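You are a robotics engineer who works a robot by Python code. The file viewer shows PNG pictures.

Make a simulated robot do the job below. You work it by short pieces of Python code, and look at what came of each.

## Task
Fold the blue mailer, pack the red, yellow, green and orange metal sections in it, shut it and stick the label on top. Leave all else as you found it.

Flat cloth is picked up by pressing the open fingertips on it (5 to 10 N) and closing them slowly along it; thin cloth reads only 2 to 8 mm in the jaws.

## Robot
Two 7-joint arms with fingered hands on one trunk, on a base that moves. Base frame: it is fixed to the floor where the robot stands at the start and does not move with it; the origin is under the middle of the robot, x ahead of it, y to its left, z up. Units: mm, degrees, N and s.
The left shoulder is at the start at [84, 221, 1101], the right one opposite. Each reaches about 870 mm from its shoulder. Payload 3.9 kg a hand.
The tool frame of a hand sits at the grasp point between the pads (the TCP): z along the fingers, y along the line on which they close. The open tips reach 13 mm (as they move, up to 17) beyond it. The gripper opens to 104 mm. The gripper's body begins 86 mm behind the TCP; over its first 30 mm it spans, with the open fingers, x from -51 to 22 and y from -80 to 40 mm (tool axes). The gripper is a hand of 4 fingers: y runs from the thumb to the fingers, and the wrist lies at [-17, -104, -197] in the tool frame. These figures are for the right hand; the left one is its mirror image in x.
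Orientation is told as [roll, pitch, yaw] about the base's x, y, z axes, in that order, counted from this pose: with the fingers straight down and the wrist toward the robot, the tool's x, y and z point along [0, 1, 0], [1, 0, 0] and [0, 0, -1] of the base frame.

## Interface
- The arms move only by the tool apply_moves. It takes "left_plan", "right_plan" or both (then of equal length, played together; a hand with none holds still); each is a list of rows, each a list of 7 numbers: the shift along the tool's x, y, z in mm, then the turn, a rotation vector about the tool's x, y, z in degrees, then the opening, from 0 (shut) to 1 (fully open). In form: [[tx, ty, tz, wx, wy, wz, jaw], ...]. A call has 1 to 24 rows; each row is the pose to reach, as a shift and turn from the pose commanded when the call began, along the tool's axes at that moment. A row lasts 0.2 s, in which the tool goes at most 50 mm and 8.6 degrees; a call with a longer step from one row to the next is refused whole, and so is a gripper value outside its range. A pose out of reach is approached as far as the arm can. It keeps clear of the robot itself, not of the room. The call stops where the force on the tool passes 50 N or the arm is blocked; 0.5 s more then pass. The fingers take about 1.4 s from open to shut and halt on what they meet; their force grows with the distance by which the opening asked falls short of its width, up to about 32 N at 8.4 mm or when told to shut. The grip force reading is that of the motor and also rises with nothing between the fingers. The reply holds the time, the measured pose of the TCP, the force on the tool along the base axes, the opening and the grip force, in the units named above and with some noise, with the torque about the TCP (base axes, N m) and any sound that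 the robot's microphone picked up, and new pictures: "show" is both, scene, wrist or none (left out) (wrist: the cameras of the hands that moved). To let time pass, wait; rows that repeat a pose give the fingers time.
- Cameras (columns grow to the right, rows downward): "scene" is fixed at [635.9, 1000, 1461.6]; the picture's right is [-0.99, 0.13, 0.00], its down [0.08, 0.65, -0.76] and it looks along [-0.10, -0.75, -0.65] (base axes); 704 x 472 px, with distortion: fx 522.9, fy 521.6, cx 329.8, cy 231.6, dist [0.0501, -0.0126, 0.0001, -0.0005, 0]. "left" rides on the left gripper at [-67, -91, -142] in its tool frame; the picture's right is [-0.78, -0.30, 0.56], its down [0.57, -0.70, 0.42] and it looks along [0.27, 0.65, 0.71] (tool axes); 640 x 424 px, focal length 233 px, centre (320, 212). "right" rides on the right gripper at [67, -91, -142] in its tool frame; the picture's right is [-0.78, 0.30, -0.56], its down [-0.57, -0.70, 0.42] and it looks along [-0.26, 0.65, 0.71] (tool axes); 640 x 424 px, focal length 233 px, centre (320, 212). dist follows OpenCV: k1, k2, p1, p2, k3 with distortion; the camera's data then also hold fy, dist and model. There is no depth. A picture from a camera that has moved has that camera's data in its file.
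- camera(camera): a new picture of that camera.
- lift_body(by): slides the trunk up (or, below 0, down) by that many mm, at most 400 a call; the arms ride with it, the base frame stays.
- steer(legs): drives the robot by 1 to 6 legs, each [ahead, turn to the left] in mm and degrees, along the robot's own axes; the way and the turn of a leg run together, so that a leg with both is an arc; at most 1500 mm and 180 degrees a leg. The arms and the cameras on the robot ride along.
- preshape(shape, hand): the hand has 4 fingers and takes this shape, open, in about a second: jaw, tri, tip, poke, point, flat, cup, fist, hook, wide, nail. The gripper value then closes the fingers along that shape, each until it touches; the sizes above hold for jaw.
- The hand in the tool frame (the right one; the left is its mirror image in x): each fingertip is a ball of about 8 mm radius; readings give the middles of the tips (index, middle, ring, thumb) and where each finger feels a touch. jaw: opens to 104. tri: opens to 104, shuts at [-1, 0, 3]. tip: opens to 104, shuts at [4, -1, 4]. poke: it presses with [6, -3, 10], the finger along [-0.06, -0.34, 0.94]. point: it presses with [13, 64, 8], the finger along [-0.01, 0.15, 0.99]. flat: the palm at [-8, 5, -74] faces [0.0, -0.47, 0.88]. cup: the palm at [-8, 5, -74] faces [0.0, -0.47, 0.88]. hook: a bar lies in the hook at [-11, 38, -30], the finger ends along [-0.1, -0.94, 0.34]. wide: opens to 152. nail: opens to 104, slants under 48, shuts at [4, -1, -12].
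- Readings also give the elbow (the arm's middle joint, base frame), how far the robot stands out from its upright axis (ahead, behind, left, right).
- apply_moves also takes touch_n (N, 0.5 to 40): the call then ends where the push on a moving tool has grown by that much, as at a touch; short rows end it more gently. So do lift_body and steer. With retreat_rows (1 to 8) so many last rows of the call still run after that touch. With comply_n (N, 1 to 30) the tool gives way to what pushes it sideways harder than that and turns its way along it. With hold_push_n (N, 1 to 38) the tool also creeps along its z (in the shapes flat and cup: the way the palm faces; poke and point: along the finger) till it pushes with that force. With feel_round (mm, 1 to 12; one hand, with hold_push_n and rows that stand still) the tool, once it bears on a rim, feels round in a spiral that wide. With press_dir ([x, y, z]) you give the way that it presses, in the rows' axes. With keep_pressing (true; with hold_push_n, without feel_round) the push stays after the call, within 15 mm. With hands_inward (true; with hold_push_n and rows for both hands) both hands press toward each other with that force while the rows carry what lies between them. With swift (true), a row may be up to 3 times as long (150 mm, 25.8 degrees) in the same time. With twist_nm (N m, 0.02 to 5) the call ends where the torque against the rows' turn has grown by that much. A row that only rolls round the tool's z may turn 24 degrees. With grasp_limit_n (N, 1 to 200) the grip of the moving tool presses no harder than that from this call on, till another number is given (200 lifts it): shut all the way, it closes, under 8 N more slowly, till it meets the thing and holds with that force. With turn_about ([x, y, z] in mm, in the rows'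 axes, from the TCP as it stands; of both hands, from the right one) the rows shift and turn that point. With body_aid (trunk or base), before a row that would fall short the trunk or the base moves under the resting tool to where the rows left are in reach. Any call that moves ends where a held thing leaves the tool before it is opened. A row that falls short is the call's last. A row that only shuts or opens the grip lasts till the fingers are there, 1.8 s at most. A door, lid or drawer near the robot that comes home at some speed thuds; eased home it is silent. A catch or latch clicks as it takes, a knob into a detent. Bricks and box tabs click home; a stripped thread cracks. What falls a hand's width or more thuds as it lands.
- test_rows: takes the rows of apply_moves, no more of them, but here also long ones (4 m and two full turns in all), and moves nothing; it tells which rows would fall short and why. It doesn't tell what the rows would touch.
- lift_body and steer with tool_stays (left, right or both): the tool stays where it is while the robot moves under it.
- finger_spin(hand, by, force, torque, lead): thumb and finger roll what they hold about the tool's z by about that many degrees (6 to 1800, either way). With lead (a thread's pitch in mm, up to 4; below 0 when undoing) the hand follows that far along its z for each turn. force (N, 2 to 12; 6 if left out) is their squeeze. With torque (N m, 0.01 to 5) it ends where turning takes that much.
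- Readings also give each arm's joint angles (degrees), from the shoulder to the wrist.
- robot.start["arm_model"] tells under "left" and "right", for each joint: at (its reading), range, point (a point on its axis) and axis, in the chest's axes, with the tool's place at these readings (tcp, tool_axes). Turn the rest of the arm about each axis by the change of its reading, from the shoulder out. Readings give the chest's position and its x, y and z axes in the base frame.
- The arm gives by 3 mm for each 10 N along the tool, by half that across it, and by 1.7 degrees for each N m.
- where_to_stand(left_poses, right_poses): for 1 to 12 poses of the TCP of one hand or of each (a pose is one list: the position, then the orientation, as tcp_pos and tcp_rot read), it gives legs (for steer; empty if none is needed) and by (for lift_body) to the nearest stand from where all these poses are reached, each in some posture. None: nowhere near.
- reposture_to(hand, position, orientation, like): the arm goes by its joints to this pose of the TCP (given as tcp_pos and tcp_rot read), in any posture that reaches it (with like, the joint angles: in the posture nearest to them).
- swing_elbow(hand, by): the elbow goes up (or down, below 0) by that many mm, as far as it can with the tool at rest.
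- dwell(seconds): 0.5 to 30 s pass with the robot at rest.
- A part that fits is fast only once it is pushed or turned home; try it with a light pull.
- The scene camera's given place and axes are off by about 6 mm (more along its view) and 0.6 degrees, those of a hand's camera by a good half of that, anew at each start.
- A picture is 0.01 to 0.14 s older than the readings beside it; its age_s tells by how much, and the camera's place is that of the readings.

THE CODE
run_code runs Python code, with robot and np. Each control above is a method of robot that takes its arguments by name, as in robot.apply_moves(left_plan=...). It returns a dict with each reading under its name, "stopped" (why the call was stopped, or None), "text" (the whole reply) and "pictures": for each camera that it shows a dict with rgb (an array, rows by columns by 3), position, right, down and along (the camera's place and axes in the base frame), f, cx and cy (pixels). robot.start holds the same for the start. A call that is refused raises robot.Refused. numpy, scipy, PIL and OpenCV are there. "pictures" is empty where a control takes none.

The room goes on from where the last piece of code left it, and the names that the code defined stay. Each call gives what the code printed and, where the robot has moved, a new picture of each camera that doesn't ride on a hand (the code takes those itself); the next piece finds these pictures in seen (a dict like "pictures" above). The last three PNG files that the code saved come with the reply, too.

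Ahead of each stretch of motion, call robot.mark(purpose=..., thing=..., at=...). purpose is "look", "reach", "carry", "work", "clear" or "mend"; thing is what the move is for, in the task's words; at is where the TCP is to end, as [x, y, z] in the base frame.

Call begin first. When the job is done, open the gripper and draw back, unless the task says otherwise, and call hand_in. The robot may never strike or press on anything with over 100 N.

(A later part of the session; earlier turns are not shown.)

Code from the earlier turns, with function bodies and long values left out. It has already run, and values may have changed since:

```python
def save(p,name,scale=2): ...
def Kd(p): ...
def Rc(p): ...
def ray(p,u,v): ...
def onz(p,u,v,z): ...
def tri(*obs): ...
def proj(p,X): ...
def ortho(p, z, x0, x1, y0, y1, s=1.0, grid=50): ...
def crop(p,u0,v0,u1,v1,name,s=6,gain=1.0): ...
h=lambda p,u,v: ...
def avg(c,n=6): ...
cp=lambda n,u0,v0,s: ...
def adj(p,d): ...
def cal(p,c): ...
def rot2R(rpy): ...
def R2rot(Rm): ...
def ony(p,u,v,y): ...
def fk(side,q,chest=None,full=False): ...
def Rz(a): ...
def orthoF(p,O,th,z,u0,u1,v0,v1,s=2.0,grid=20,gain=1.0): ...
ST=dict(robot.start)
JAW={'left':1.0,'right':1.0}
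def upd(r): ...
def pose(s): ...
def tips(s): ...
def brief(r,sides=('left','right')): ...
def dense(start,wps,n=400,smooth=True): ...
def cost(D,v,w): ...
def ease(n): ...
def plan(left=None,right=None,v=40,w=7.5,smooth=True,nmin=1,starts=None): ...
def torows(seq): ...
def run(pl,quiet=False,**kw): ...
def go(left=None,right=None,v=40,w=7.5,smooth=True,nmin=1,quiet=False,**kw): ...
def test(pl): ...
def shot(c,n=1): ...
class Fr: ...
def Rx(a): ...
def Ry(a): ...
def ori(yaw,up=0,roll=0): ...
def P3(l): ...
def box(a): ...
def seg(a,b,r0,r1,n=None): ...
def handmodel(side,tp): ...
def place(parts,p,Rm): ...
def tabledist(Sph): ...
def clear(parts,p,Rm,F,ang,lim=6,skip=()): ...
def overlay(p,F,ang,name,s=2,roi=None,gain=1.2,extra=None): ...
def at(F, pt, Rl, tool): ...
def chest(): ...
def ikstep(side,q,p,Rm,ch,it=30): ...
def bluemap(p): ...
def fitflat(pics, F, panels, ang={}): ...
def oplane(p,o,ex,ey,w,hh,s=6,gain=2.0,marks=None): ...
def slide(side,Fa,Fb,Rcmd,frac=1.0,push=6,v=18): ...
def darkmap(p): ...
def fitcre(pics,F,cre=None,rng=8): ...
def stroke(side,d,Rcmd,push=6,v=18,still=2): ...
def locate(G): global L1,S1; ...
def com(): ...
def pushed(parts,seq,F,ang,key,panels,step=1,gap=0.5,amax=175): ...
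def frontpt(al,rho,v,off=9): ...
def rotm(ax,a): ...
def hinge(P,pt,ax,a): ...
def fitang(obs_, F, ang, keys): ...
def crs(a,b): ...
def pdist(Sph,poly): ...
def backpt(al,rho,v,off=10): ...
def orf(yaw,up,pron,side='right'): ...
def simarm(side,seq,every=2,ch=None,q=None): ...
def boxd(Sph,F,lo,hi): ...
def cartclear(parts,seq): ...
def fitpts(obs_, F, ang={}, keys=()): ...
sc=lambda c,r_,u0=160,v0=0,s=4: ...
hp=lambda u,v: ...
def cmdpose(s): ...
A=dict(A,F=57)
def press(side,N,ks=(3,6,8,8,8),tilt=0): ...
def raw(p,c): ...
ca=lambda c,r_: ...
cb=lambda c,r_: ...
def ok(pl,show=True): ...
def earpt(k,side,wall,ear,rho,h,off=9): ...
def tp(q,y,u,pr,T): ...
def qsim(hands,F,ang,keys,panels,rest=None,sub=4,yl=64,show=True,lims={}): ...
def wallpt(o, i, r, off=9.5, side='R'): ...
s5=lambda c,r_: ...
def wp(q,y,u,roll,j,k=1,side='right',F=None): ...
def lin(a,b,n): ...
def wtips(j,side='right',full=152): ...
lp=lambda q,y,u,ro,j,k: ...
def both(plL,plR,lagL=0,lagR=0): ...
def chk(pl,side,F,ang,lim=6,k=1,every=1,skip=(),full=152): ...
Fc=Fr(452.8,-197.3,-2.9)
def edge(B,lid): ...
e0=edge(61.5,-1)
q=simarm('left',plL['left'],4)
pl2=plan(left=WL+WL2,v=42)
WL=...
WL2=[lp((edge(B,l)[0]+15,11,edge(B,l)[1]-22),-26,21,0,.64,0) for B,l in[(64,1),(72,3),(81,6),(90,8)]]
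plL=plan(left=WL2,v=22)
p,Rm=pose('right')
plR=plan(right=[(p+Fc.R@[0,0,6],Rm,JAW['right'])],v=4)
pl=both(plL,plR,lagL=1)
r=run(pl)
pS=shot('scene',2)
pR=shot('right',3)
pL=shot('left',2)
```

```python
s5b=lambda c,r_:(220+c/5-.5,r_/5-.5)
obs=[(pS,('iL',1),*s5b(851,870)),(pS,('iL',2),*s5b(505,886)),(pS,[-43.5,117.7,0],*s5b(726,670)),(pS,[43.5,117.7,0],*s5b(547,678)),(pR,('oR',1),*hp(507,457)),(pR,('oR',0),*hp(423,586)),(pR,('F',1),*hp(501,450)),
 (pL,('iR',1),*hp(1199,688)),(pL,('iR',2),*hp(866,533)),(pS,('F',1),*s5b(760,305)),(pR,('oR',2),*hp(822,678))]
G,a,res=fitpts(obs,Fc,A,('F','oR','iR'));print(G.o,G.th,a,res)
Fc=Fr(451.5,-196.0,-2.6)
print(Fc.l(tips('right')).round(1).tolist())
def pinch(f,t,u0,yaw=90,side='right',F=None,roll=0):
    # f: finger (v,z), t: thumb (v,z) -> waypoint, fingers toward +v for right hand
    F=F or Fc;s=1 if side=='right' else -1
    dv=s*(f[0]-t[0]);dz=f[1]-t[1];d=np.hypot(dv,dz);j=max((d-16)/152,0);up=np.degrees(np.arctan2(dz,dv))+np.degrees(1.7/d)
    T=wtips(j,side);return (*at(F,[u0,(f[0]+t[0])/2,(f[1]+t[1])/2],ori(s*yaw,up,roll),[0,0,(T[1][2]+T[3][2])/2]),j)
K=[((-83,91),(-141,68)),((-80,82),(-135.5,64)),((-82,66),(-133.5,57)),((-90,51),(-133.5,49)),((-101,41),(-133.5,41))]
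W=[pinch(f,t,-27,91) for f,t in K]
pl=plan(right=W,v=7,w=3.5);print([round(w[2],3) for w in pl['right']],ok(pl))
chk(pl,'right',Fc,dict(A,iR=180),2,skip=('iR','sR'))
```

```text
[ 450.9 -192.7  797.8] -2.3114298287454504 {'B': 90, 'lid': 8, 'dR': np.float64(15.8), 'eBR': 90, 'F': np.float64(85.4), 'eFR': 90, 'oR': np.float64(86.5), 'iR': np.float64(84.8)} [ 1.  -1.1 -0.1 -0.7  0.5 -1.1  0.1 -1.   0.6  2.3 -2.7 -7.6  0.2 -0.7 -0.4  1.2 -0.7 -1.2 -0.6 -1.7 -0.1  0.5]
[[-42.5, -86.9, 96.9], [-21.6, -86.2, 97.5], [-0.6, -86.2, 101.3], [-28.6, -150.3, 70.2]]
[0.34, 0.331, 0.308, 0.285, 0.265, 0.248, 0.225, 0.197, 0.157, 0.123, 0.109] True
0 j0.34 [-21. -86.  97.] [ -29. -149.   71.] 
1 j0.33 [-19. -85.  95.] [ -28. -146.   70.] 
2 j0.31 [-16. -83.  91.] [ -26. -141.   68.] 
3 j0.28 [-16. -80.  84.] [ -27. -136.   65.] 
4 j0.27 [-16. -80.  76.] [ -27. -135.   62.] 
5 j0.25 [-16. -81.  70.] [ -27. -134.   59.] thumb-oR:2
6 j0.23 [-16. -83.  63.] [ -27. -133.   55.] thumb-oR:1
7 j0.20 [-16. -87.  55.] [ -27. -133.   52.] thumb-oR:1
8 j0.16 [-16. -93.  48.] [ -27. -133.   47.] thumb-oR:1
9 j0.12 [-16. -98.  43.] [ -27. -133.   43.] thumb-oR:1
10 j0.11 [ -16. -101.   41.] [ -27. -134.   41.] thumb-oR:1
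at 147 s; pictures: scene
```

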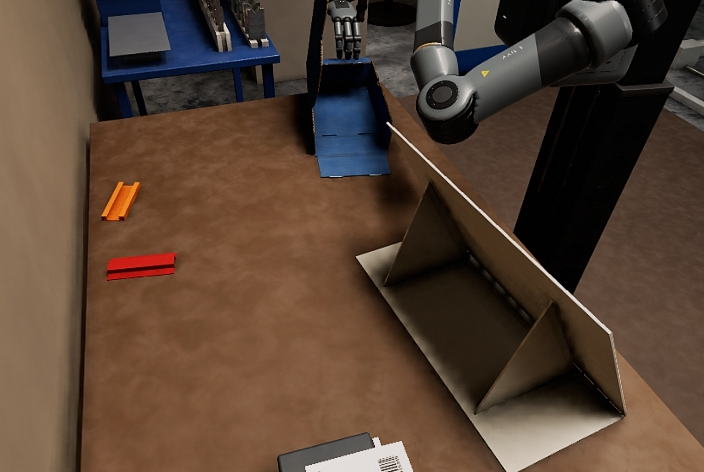

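```python
Fc=Fr(451.2,-194.5,-2.5)
K=[((-84,91),(-142,68)),((-80.5,82),(-135.5,64)),((-81,73),(-133.5,60)),((-83,64),(-133,56)),((-87,56),(-133,52)),((-92,49),(-133,47)),((-97,44),(-133,43)),((-102,41),(-133,41))]
W=[pinch(f,t,-29,91) for f,t in K];print(np.round([w[2] for w in W],3))
pl={'right':[(*pose('right'),JAW['right'])]+W};assert ok(pl)
robot.mark(purpose='work',thing='blue mailer: right side wall',at=W[-1][0].tolist())
r=run(pl,grasp_limit_n=22)
print(ST['right_fingertips'],Fc.l(tips('right')).round(1).tolist())
pS=shot('scene',2); pR=shot('right',3);pL=shot('left',2)
A.update(oR=90,iR=168,F=88)
overlay(pL,Fc,A,'l.png',gain=1.5);overlay(pS,Fc,A,'s.png',5,(220,0,440,190),1.8);overlay(pR,Fc,None,'r.png',gain=2)
```

```text
[0.3 0.3 0.3 0.2 0.2 0.2 0.1 0.1]
t 149.4 stopped: None
  right [417.7, -307.6, 851.1] [0.0, -3.3, 88.8] F [0.7, 3.1, 17.0] M [0.14, -0.02, 0.1] w 18.6 gf 17.7 elb [136.6, -506.1, 1205.4] q [41.5, 99.8, -60.1, 116.3, 136.3, -53.6, -82.8]
  * left_touch : [[-16.0, 40.5, -16.7], None, None, None]
  * right_touch : [[7.4, 8.6, 2.3], [-12.0, 11.8, 2.8], [-31.7, 13.4, -0.4], [0.9, 0.3, -1.6]]
  * right joints allow a turn about the tool's z of : [40.0, -140.0]
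[[7.2, 13.8, 3.4], [-12.3, 17.1, 2.9], [-30.1, 18.8, 0.9], [1.9, -5.9, -0.7]] [[-36.0, -100.6, 50.7], [-16.6, -96.9, 51.4], [1.1, -95.0, 53.5], [-30.3, -120.4, 53.7]]
at 150 s; pictures: scene, l.png, s.png, r.png
```

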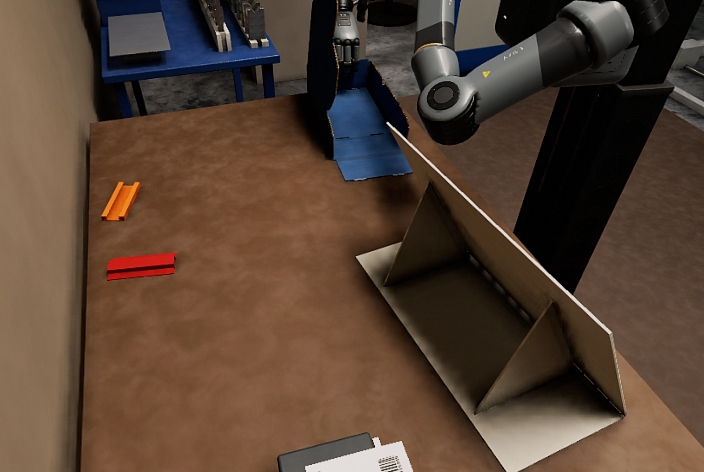

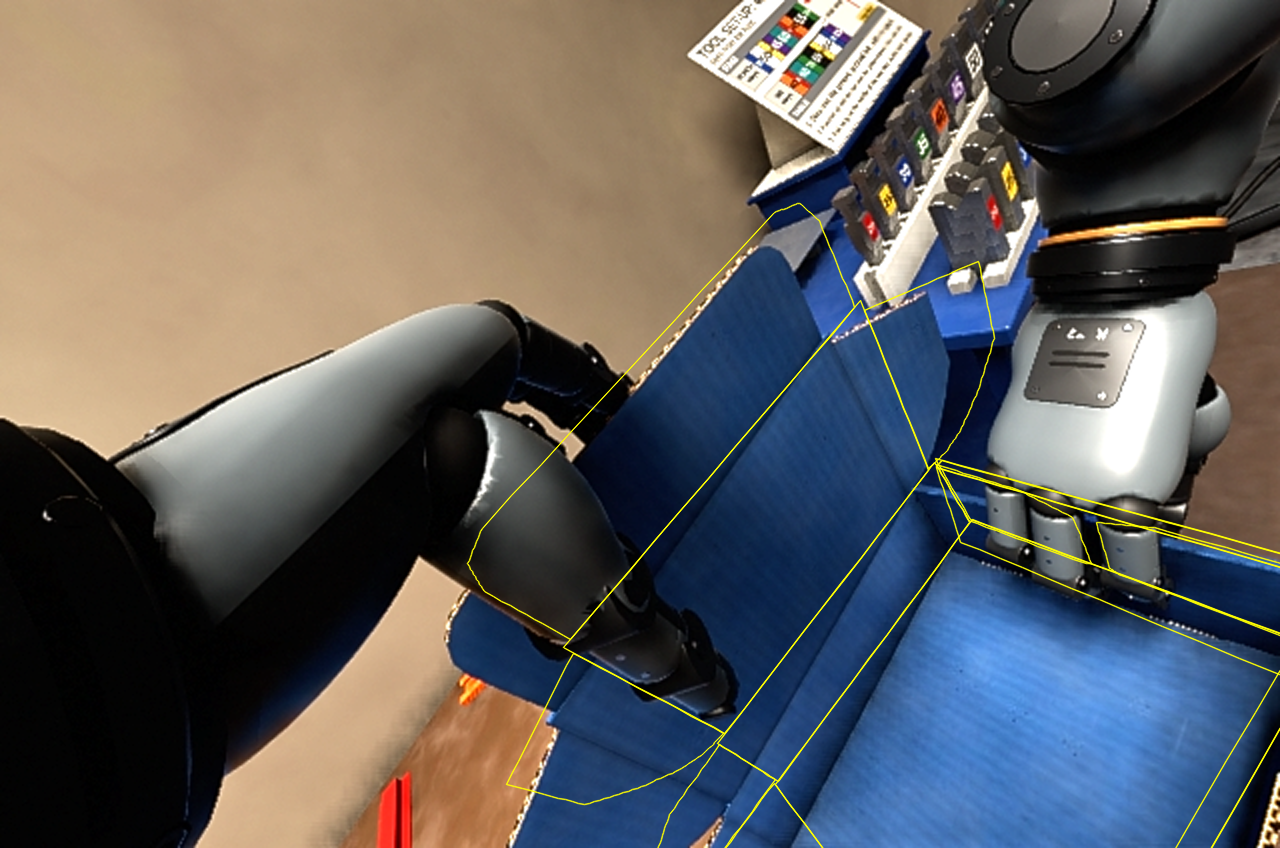

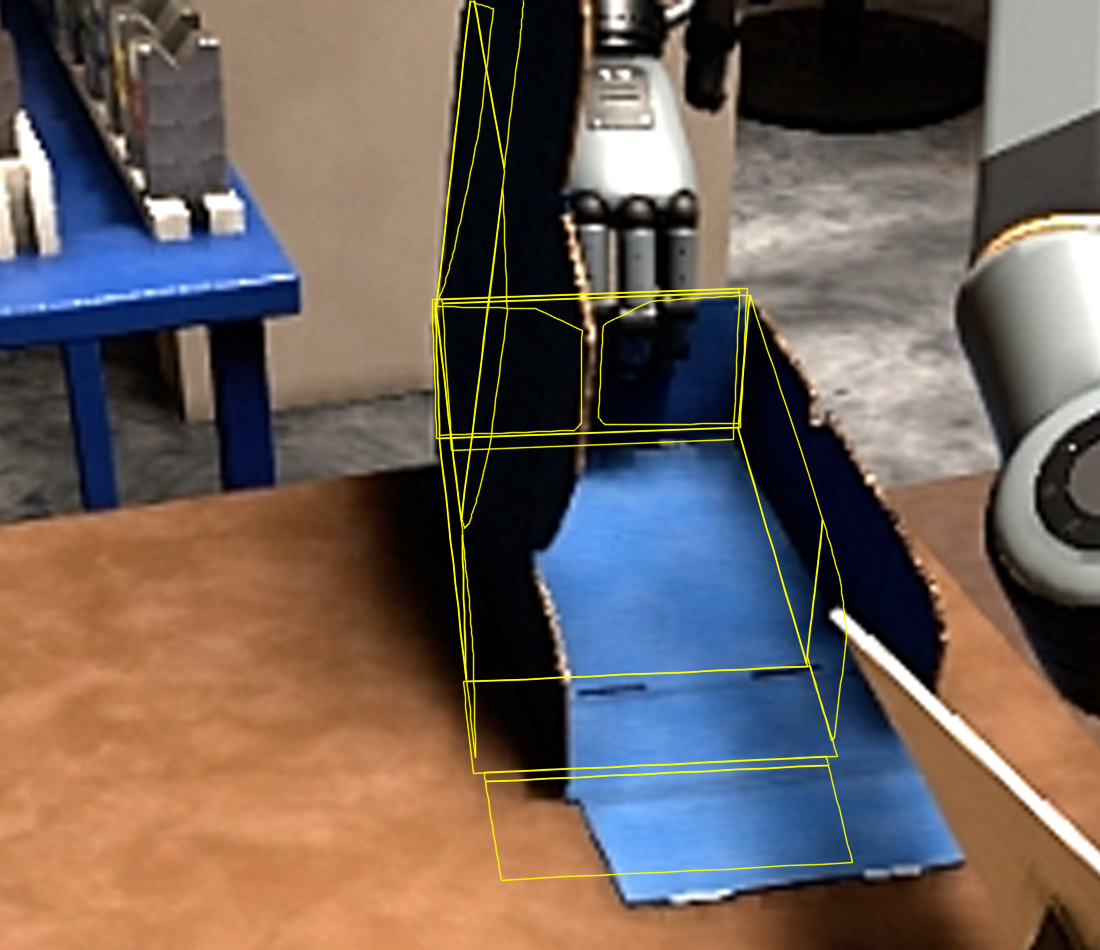

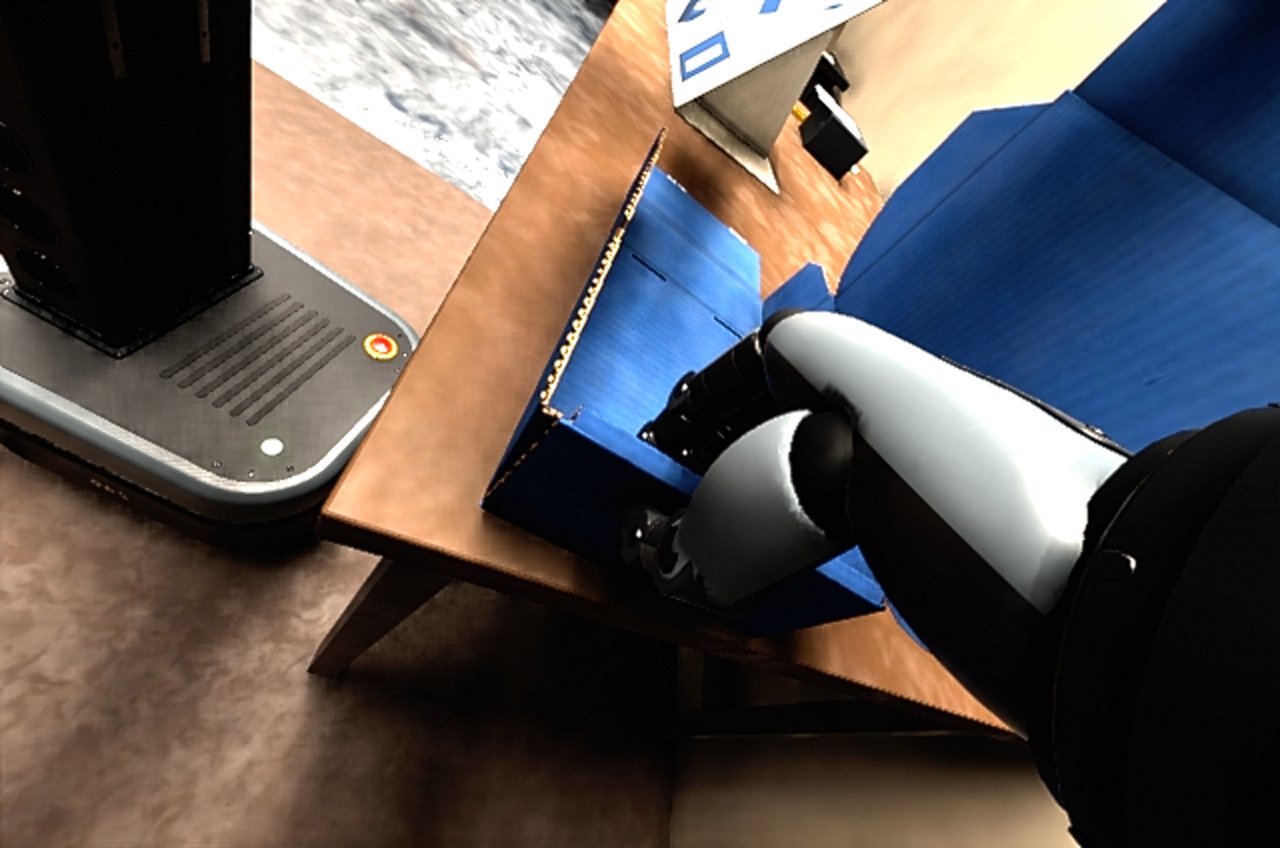

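```python
print(r['text'][-900:])
pS=shot('scene',4); pR=shot('right',4);pL=shot('left',4)
obs=[(pS,('iL',1),*s5b(964,860)),(pS,('iL',2),*s5b(627,906)),(pS,[-43.5,117.7,0],*s5b(786,672)),(pS,[43.5,117.7,0],*s5b(612,691)),(pR,('oR',1),*hp(558,420)),(pR,('oR',0),*hp(483,507)),(pR,('F',1),*hp(543,402)),
 (pR,[-43.5,117.7,0],*hp(650,267)),(pR,('oR',2),*hp(885,607)),(pR,('oR',3),*hp(760,638))]
G,a,res=fitpts(obs,Fc,A,('F','oR'));print(G.o,G.th,a,res)
Fc=G;print(Fc.l(tips('right')).round(1).tolist())
crop(pL,440,220,640,360,'l.png',6,2.2);crop(pR,230,180,350,290,'r.png',9,2.5);crop(pS,315,50,385,110,'s.png',14,2.5)
```

```text
ft_joint angles: [56.8, 15.8, -55.1, 122.6, 13.4, -93.1, 58.2]
left_elbow: [337.7, 232.5, 1017.9]
right_tcp_pos: [417.7, -307.6, 851.1]
right_tcp_rot: [0.0, -3.3, 88.8]
right_ft_force: [0.7, 3.1, 17.0]
right_moment: [0.14, -0.02, 0.1]
right_grip_width: 18.6
right_finger_force: 17.7
right_shape: wide
right_fingertips: [[7.2, 13.8, 3.4], [-12.3, 17.1, 2.9], [-30.1, 18.8, 0.9], [1.9, -5.9, -0.7]]
right_touch: [[7.4, 8.6, 2.3], [-12.0, 11.8, 2.8], [-31.7, 13.4, -0.4], [0.9, 0.3, -1.6]]
right_joint angles: [41.5, 99.8, -60.1, 116.3, 136.3, -53.6, -82.8]
right_elbow: [136.6, -506.1, 1205.4]
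right joints allow a turn about the tool's z of: [40.0, -140.0]
trunk travel left (down, up): [-607.0, 333.0]
robot x, y, heading: [0.6, 2.1, 0.1]
stands out: [548.0, 235.0, 309.0, 574.0]
chest position: [-0.8, 2.2, 1157.0]
chest axes: [[1.0, 0.0005, 0.0009], [-0.0005, 1.0, -0.0015], [-0.0009, 0.0015, 1.0]]
[ 441.1 -177.6  797.8] 5.277617923353006 {'B': 90, 'lid': 8, 'dR': np.float64(15.8), 'eBR': 90, 'F': np.float64(82.8), 'eFR': 90, 'oR': np.float64(89.4), 'iR': 168} [ 0.3  0.4 -0.7  0.3 -0.4 -0.3 -1.1  0.2  3.   0.5 -0.8 -1.8 -0.4  1.3 -2.   1.5 -0.3 -0.  -2.8 -2.3]
[[-40.8, -112.6, 50.7], [-21.1, -111.6, 51.4], [-3.2, -112.0, 53.5], [-37.8, -133.0, 53.7]]
at 150 s; pictures: l.png, r.png, s.png
```

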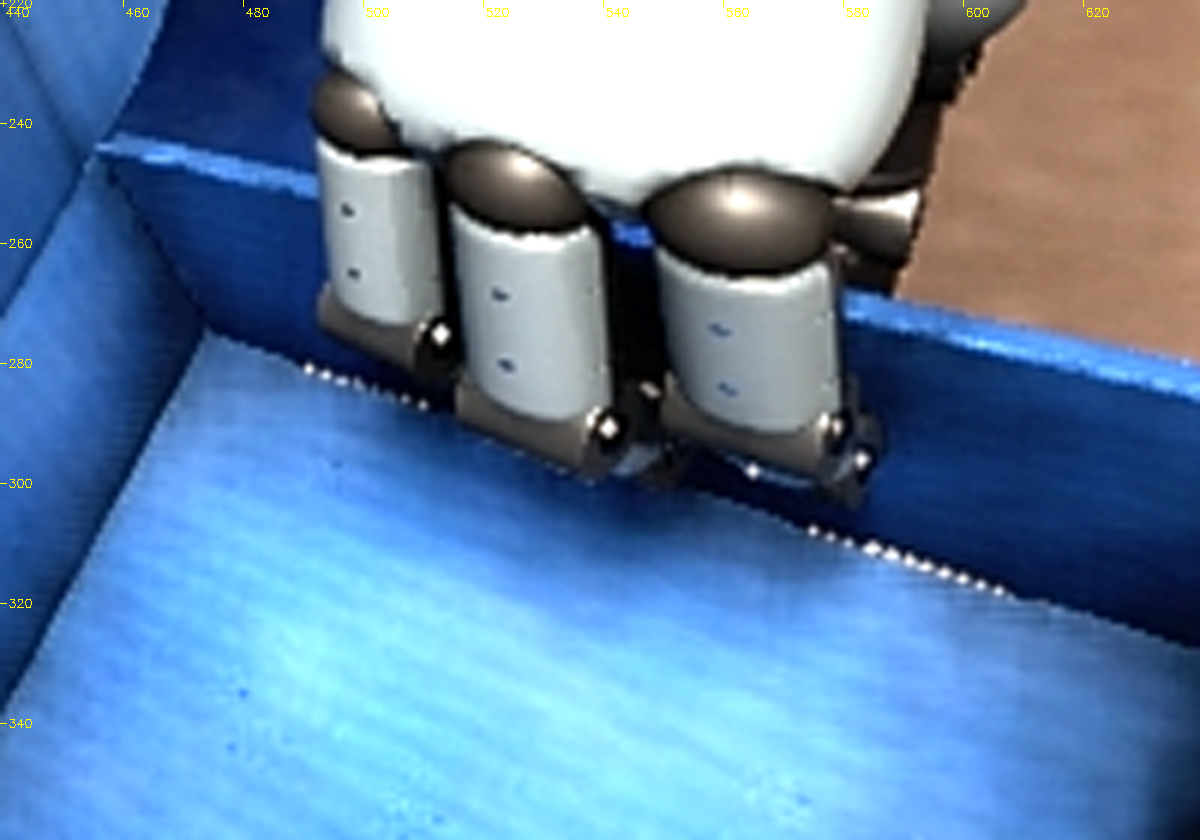

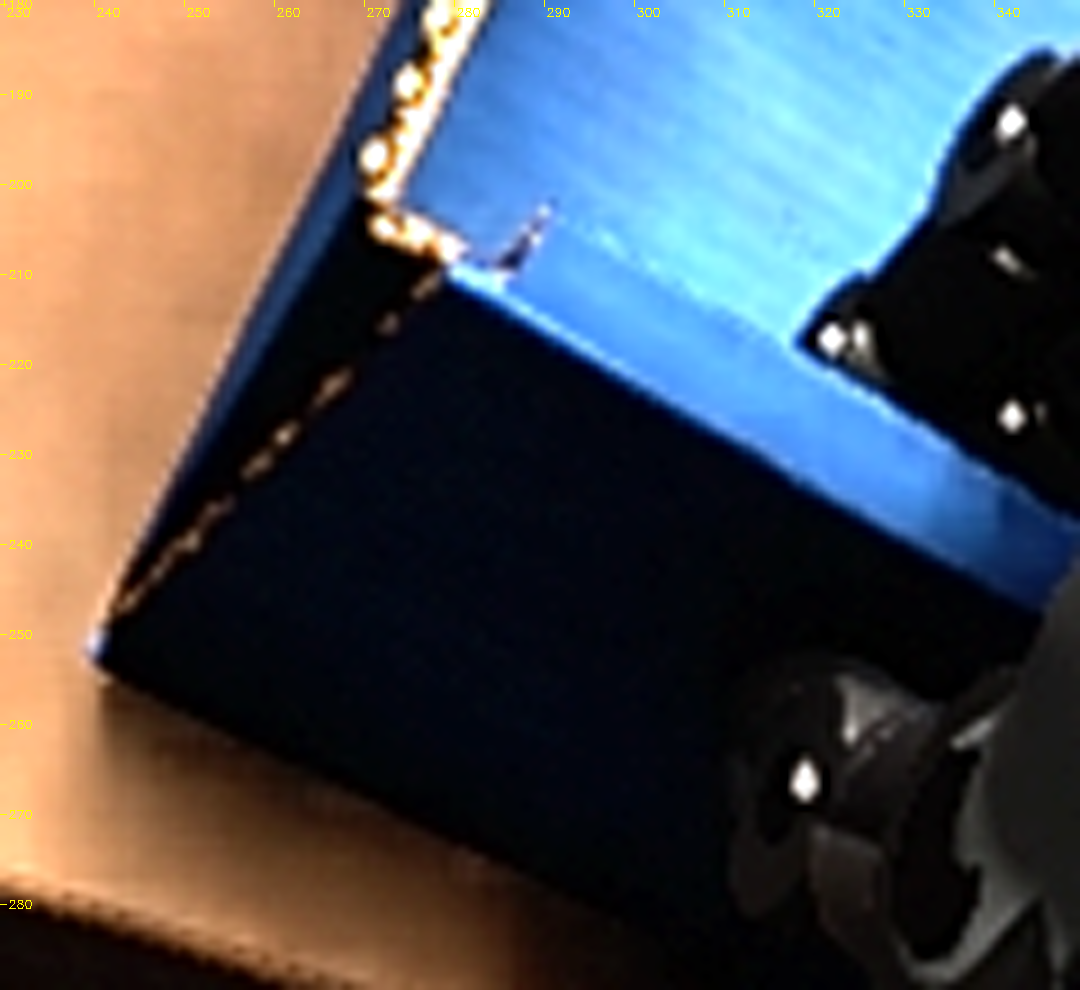

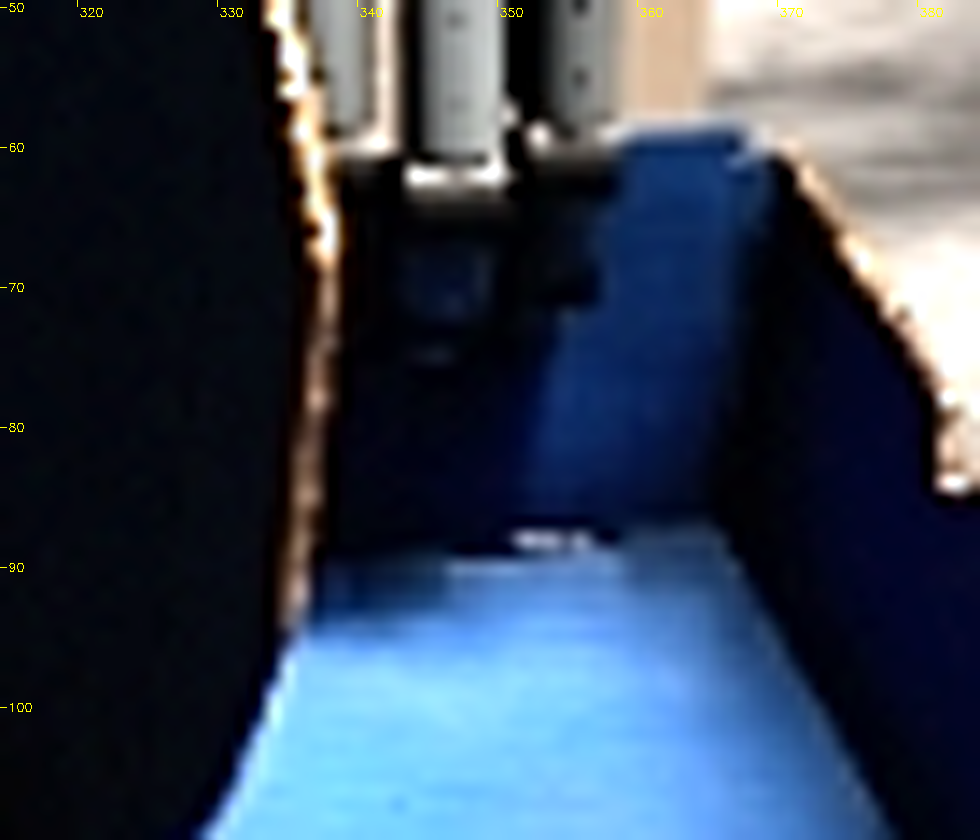

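```python
print([l for l in r['text'].split('\n') if 'sound' in l or 'click' in l or 'hear' in l], r['text'][:200])
Rm=pose('right')[1];dn=Rm.T@[0,0,-1]
robot.mark(purpose='work',thing='blue mailer: right tabs',at=(pose('right')[0]+[0,0,-4]).tolist())
r=upd(robot.apply_moves(right_plan=[[0,0,0,0,0,0,0],[*(dn*2),0,0,0,0],[*(dn*4),0,0,0,0]],grasp_limit_n=40));JAW['right']=0;brief(r,['right'])
print(r['text'][:300]);print(ST['right_fingertips'],Fc.l(tips('right')).round(1).tolist())
pS=shot('scene',4); pR=shot('right',4);pL=shot('left',4)
crop(pL,440,220,640,360,'l.png',6,2.2);crop(pR,230,180,350,290,'r.png',9,2.5)
```

```text
[] clock: 149.4
left_tcp_pos: [473.2, -149.0, 1071.3]
left_tcp_rot: [-0.2, -21.0, -28.5]
left_ft_force: [0.7, 0.4, 0.9]
left_moment: [0.03, 0.01, 0.01]
left_grip_width: 93.4
left_finger_force: 0.0
left_s
t 150.6 stopped: None
  right [417.1, -306.0, 850.0] [-0.1, -3.3, 88.8] F [-1.4, 1.5, 23.3] M [0.15, -0.03, 0.11] w 14.4 gf 31.5 elb [135.9, -505.9, 1205.3] q [41.4, 99.5, -60.1, 116.0, 136.1, -53.6, -82.9]
  * left_touch : [[-15.7, 42.0, -14.5], None, None, None]
  * right_touch : [[7.0, 8.3, 2.9], [-12.1, 9.5, 3.7], [-32.3, 13.1, -1.3], [1.4, 0.4, 0.7]]
  * right joints allow a turn about the tool's z of : [40.0, -140.0]
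clock: 150.6
left_tcp_pos: [473.2, -149.8, 1072.0]
left_tcp_rot: [-0.2, -21.1, -28.5]
left_ft_force: [0.5, 0.4, 0.3]
left_moment: [0.02, 0.03, 0.03]
left_grip_width: 95.4
left_finger_force: 0.0
left_shape: wide
left_fingertips: [[-12.9, 56.6, 2.4], [11.0, 57.8, 4.0], [34.7, 56.7, -0.1], [-0.4, -56.6
[[7.3, 12.7, 3.4], [-11.3, 15.0, 3.0], [-30.9, 17.6, -1.4], [0.1, -4.5, -1.4]] [[-41.5, -112.1, 49.5], [-22.7, -111.9, 50.1], [-3.0, -111.8, 54.7], [-36.3, -130.2, 53.3]]
at 151 s; pictures: scene, l.png, r.png
```

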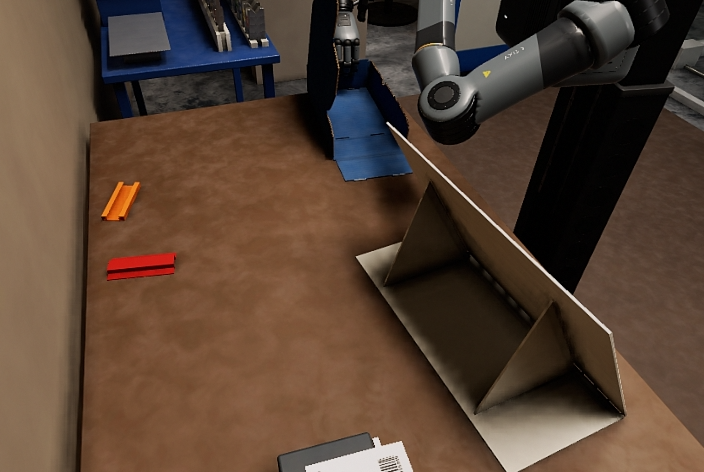

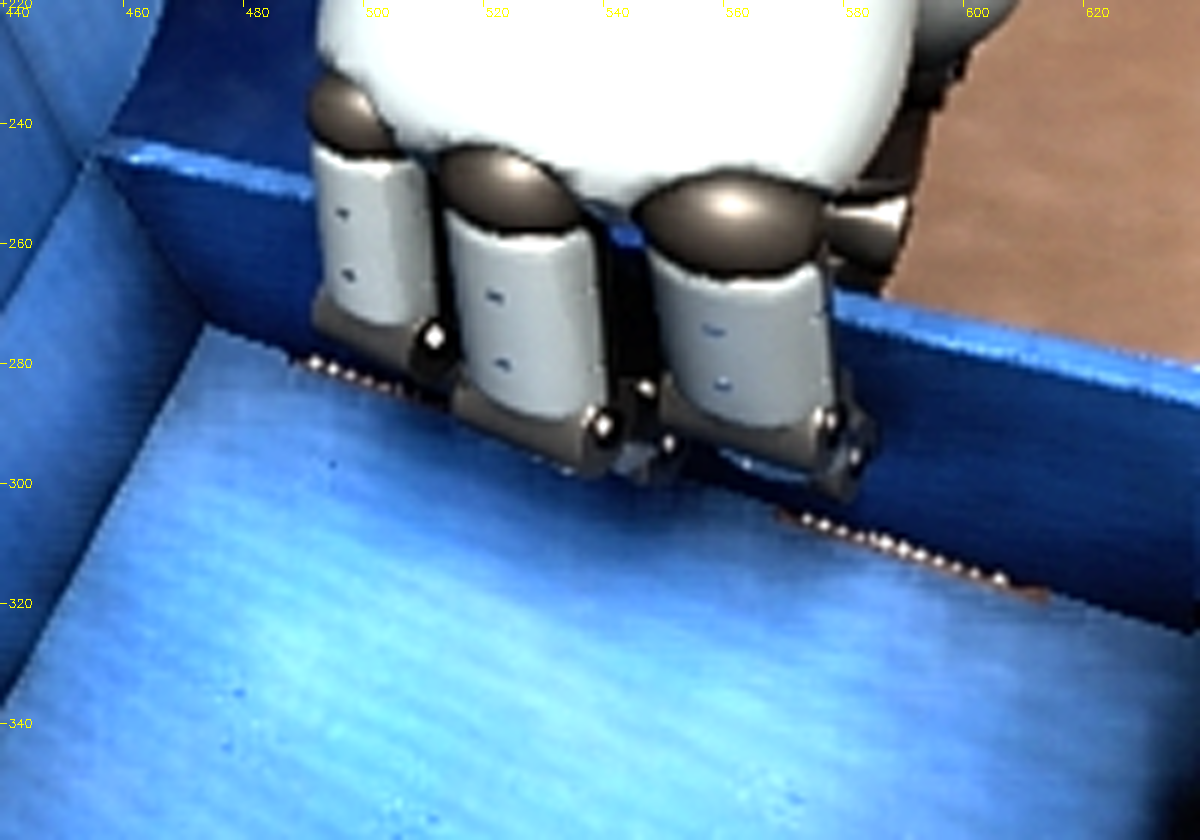

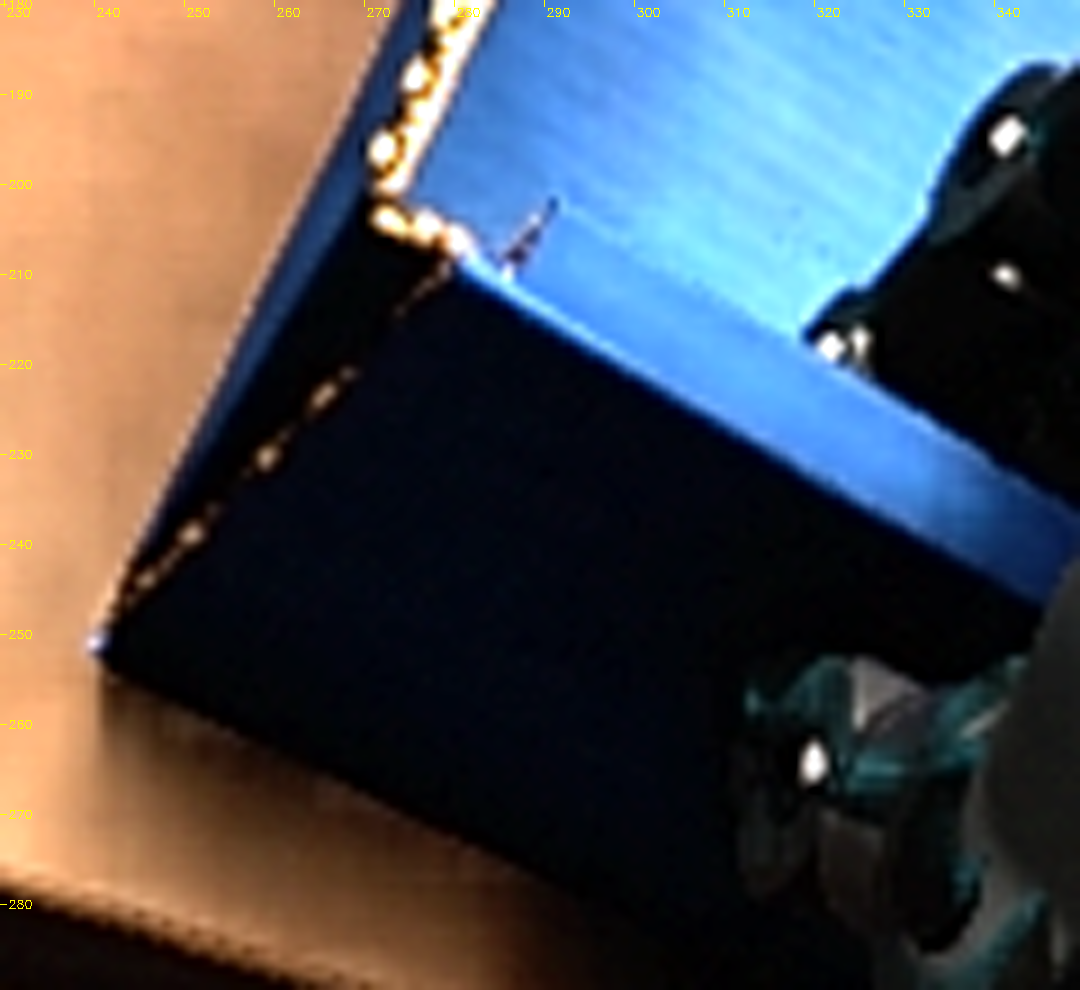

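```python
A.update(F=83,iR=180,oR=90,sR=70)
def hh(pL_,TL,pR_=None,TR=None):
    HL=place(handmodel('left',TL),*pL_[:2]);HR=place(handmodel('right',TR if TR is not None else ST['right_fingertips']),*(pR_ or pose('right'))[:2]);o=[]
    for a_,x in HL.items():
        for b_,y in HR.items():
            d=(np.linalg.norm(x[:,None,:3]-y[None,:,:3],axis=2)-x[:,None,3]-y[None,:,3]).min();o.append((round(d),a_,b_))
    return sorted(o)[:3]
print(Fc.l(tips('left')).round().tolist(),R2rot(Fc.R.T@pose('left')[1]))
t0=Fc.l(tips('left'))[2]
WL=[lp(t0+[12,0,30],-34,20,0,.64,2),lp(t0+[-25,0,48],-38,18,0,.64,2),lp((-20,20,300),-55,12,2,.64,2),lp((-100,-40,170),-78,4,6,.64,2),lp((-110,-82,95),-88,0,8,.64,2),lp((-107,-88,64),-88,0,8,.64,2)]
WL2=[lp((-88,-88,66),-88,0,8,.64,2)]
WL3=[lp((-94,-98,92),-85,0,14,.64,2),lp((-82,-114,100),-82,0,19,.64,2),lp((-70,-119.5,96),-80,0,20,.64,2),lp((-70,-119.5,86),-80,0,20,.64,2)]
plL=plan(left=WL,v=42);print(len(plL['left']),ok(plL));chk(plL,'left',Fc,dict(A,lid=4),8,2,2)
for w in WL[-2:]+WL2+WL3: print(hh(w,wtips(.64,'left')),clear(handmodel('left',wtips(.64,'left')),*w[:2],Fc,dict(A,F=90),5))
print(ok(plan(left=WL+WL2+WL3,v=20)));simarm('left',WL+WL2+WL3,1);
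```

```text
[[72.0, -16.0, 292.0], [87.0, 3.0, 291.0], [98.0, 24.0, 295.0], [-9.0, 53.0, 252.0]] [ -0.2 -21.1 -33.8]
14 True
0 j0.64 [ 98.  24. 294.] [ -9.  54. 252.] index-T:-8
2 j0.64 [105.  24. 332.] [ -2.  56. 292.] 
4 j0.64 [ 30.  23. 331.] [-70.  76. 298.] 
6 j0.64 [-35.  16. 285.] [-122.   92.  260.] 
8 j0.64 [-83. -15. 218.] [-153.   79.  199.] 
10 j0.64 [-104.  -56.  143.] [-154.   51.  132.] 
12 j0.64 [-109.  -86.   77.] [-147.   26.   70.] 
13 j0.64 [-107.  -88.   64.] [-145.   24.   57.] 
[(50, 'ring', 'palm'), (51, 'ring', 'index'), (71, 'middle', 'palm')] 
[(49, 'ring', 'index'), (52, 'ring', 'palm'), (60, 'palm', 'palm')] 
[(30, 'ring', 'index'), (34, 'ring', 'palm'), (45, 'palm', 'palm')] ring-F:-2
[(34, 'ring', 'index'), (35, 'ring', 'palm'), (56, 'middle', 'index')] 
[(25, 'ring', 'index'), (25, 'ring', 'palm'), (41, 'ring', 'thumb')] 
[(15, 'ring', 'palm'), (18, 'ring', 'index'), (28, 'ring', 'thumb')] middle-F:4 middle-eFR:4 middle-oR:2
[(18, 'ring', 'palm'), (20, 'ring', 'index'), (25, 'ring', 'thumb')] middle-F:1 middle-eFR:1 middle-oR:-1 middle-sR:5 ring-eFR:3 ring-oR:1 ring-sR:-2 ring-iR:-2
True
0 [ 485. -148. 1103.] q [ 61.  14. -50. 120.  19. -96.  55.] e 0 elb [ 348.  221. 1037.] wr [ 348.  -54. 1252.]
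1 [ 447. -147. 1123.] q [  63.   13.  -47.  125.   24. -101.   54.] e 0 elb [ 351.  211. 1043.] wr [ 322.  -46. 1278.]
2 [ 357. -140. 1085.] q [  57.   13.  -50.  137.   32. -103.   48.] e 0 elb [ 336.  222. 1015.] wr [ 272.  -24. 1256.]
3 [ 296. -183.  960.] q [ 52.  15. -69. 133.  31. -87.  35.] e 0 elb [317. 233. 987.] wr [ 257.  -72. 1150.]
4 [ 298. -218.  888.] q [ 52.  12. -76. 121.  32. -76.  25.] e 0 elb [316. 218. 985.] wr [ 274. -115. 1085.]
5 [ 301. -223.  857.] q [ 51.  12. -79. 118.  30. -72.  25.] e 0 elb [309. 219. 977.] wr [ 277. -121. 1054.]
6 [ 320. -221.  859.] q [ 52.  13. -77. 116.  32. -71.  23.] e 0 elb [313. 223. 981.] wr [ 296. -119. 1056.]
7 [ 313. -234.  881.] q [ 54.   8. -79. 117.  25. -77.  28.] e 0 elb [317. 198. 989.] wr [ 264. -137. 1076.]
8 [ 325. -251.  887.] q [ 57.   4. -80. 112.  21. -80.  31.] e 0 elb [320. 173. 997.] wr [ 254. -160. 1078.]
9 [ 336. -257.  882.] q [ 58.   3. -81. 109.  20. -80.  32.] e 0 elb [319. 166. 998.] wr [ 259. -170. 1072.]
10 [ 336. -257.  872.] q [ 57.   3. -82. 108.  19. -78.  32.] e 0 elb [317. 168. 995.] wr [ 259. -170. 1062.]
at 151 s; pictures: scene
```

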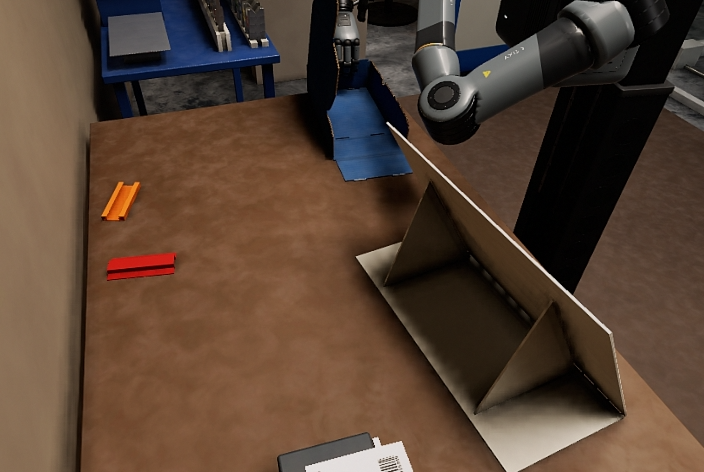

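```python
WL=[lp(t0+[12,0,30],-34,20,0,.64,2),lp(t0+[-25,0,48],-38,18,0,.66,2),lp((-20,20,300),-55,12,2,.75,2),lp((-100,-40,170),-78,4,6,.92,2),lp((-110,-82,95),-88,0,8,1,2),lp((-107,-88,64),-88,0,8,1,2)]
plL=plan(left=WL,v=42)
p,Rm=pose('right');plR=plan(right=[(p+[0,0,5],Rm,0)],v=2.5)
pl=both(plL,plR,lagR=2);assert ok(pl)
robot.mark(purpose='reach',thing='blue mailer: front wall',at=WL[-1][0].tolist())
r=run(pl,grasp_limit_n=16)
WL2=[lp((-88,-88,66),-88,0,8,1,2)]
robot.mark(purpose='work',thing='blue mailer: front wall',at=WL2[-1][0].tolist())
r=go(left=WL2,v=5,touch_n=10)
print(Fc.l(tips('left')).round(1).tolist(),Fc.l(tips('right')).round(1).tolist(),r['right_ft_force'],r['right_finger_force'])
pS=shot('scene',4); pR=shot('right',4);pL=shot('left',4)
overlay(pL,Fc,A,'l.png',gain=1.5);crop(pR,230,150,350,290,'r.png',8,2.5);overlay(pS,Fc,A,'s.png',5,(240,0,460,190),1.8)
```

```text
t 154.3 stopped: None
  left [298.1, -194.8, 840.7] [8.0, -0.1, -82.8] F [0.2, 0.9, 0.5] M [0.02, 0.02, 0.0] w 152.1 gf 0.0 elb [299.6, 247.6, 964.8] q [46.9, 16.9, -81.1, 121.3, 26.4, -69.8, 23.7]
  right [416.8, -306.3, 849.6] [0.1, -3.3, 88.7] F [0.4, 3.6, 12.8] M [0.12, 0.0, 0.05] w 16.2 gf 15.6 elb [136.4, -501.9, 1206.5] q [41.3, 99.6, -60.2, 116.3, 136.0, -53.4, -82.7]
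  * right_touch : [[7.4, 7.8, 2.4], [-12.3, 10.6, 2.3], [-31.4, 11.8, -0.4], [1.5, -0.1, 0.4]]
  * left joints allow a turn about the tool's z of : [140.0, -30.0]
  * right joints allow a turn about the tool's z of : [40.0, -140.0]
t 156.2 stopped: stopped in row 5 (left hand): the force on the tool changed by as much as was asked; the commanded pose now lies on the row's line, as far along as the tool got
  left [313.4, -197.1, 845.3] [8.1, -0.1, -84.4] F [-1.7, 0.4, -1.0] M [0.04, 0.0, -0.1] w 152.1 gf 0.0 elb [304.3, 251.0, 972.6] q [48.3, 17.5, -79.2, 120.3, 29.9, -68.4, 20.7]
  * left_touch : [None, None, [44.6, 85.1, -19.3], None]
  * right_touch : [[7.9, 7.9, 2.5], [-12.7, 8.8, 3.1], None, [1.5, -1.4, 0.4]]
  * left joints allow a turn about the tool's z of : [140.0, -40.0]
  * stopped in row 5 (left hand) : the force on the tool changed by as much as was asked; the commanded pose now lies on the row's line, as far along as the tool got
[[-144.9, -89.2, 58.8], [-119.8, -91.9, 62.8], [-93.6, -92.3, 69.4], [-131.3, 76.1, 60.6]] [[-38.2, -115.6, 51.9], [-19.4, -115.6, 52.5], [0.9, -115.7, 55.3], [-33.7, -136.2, 54.2]] [1.5, -1.3, 0.7] 15.8
at 156 s; pictures: scene, l.png, r.png, s.png
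```

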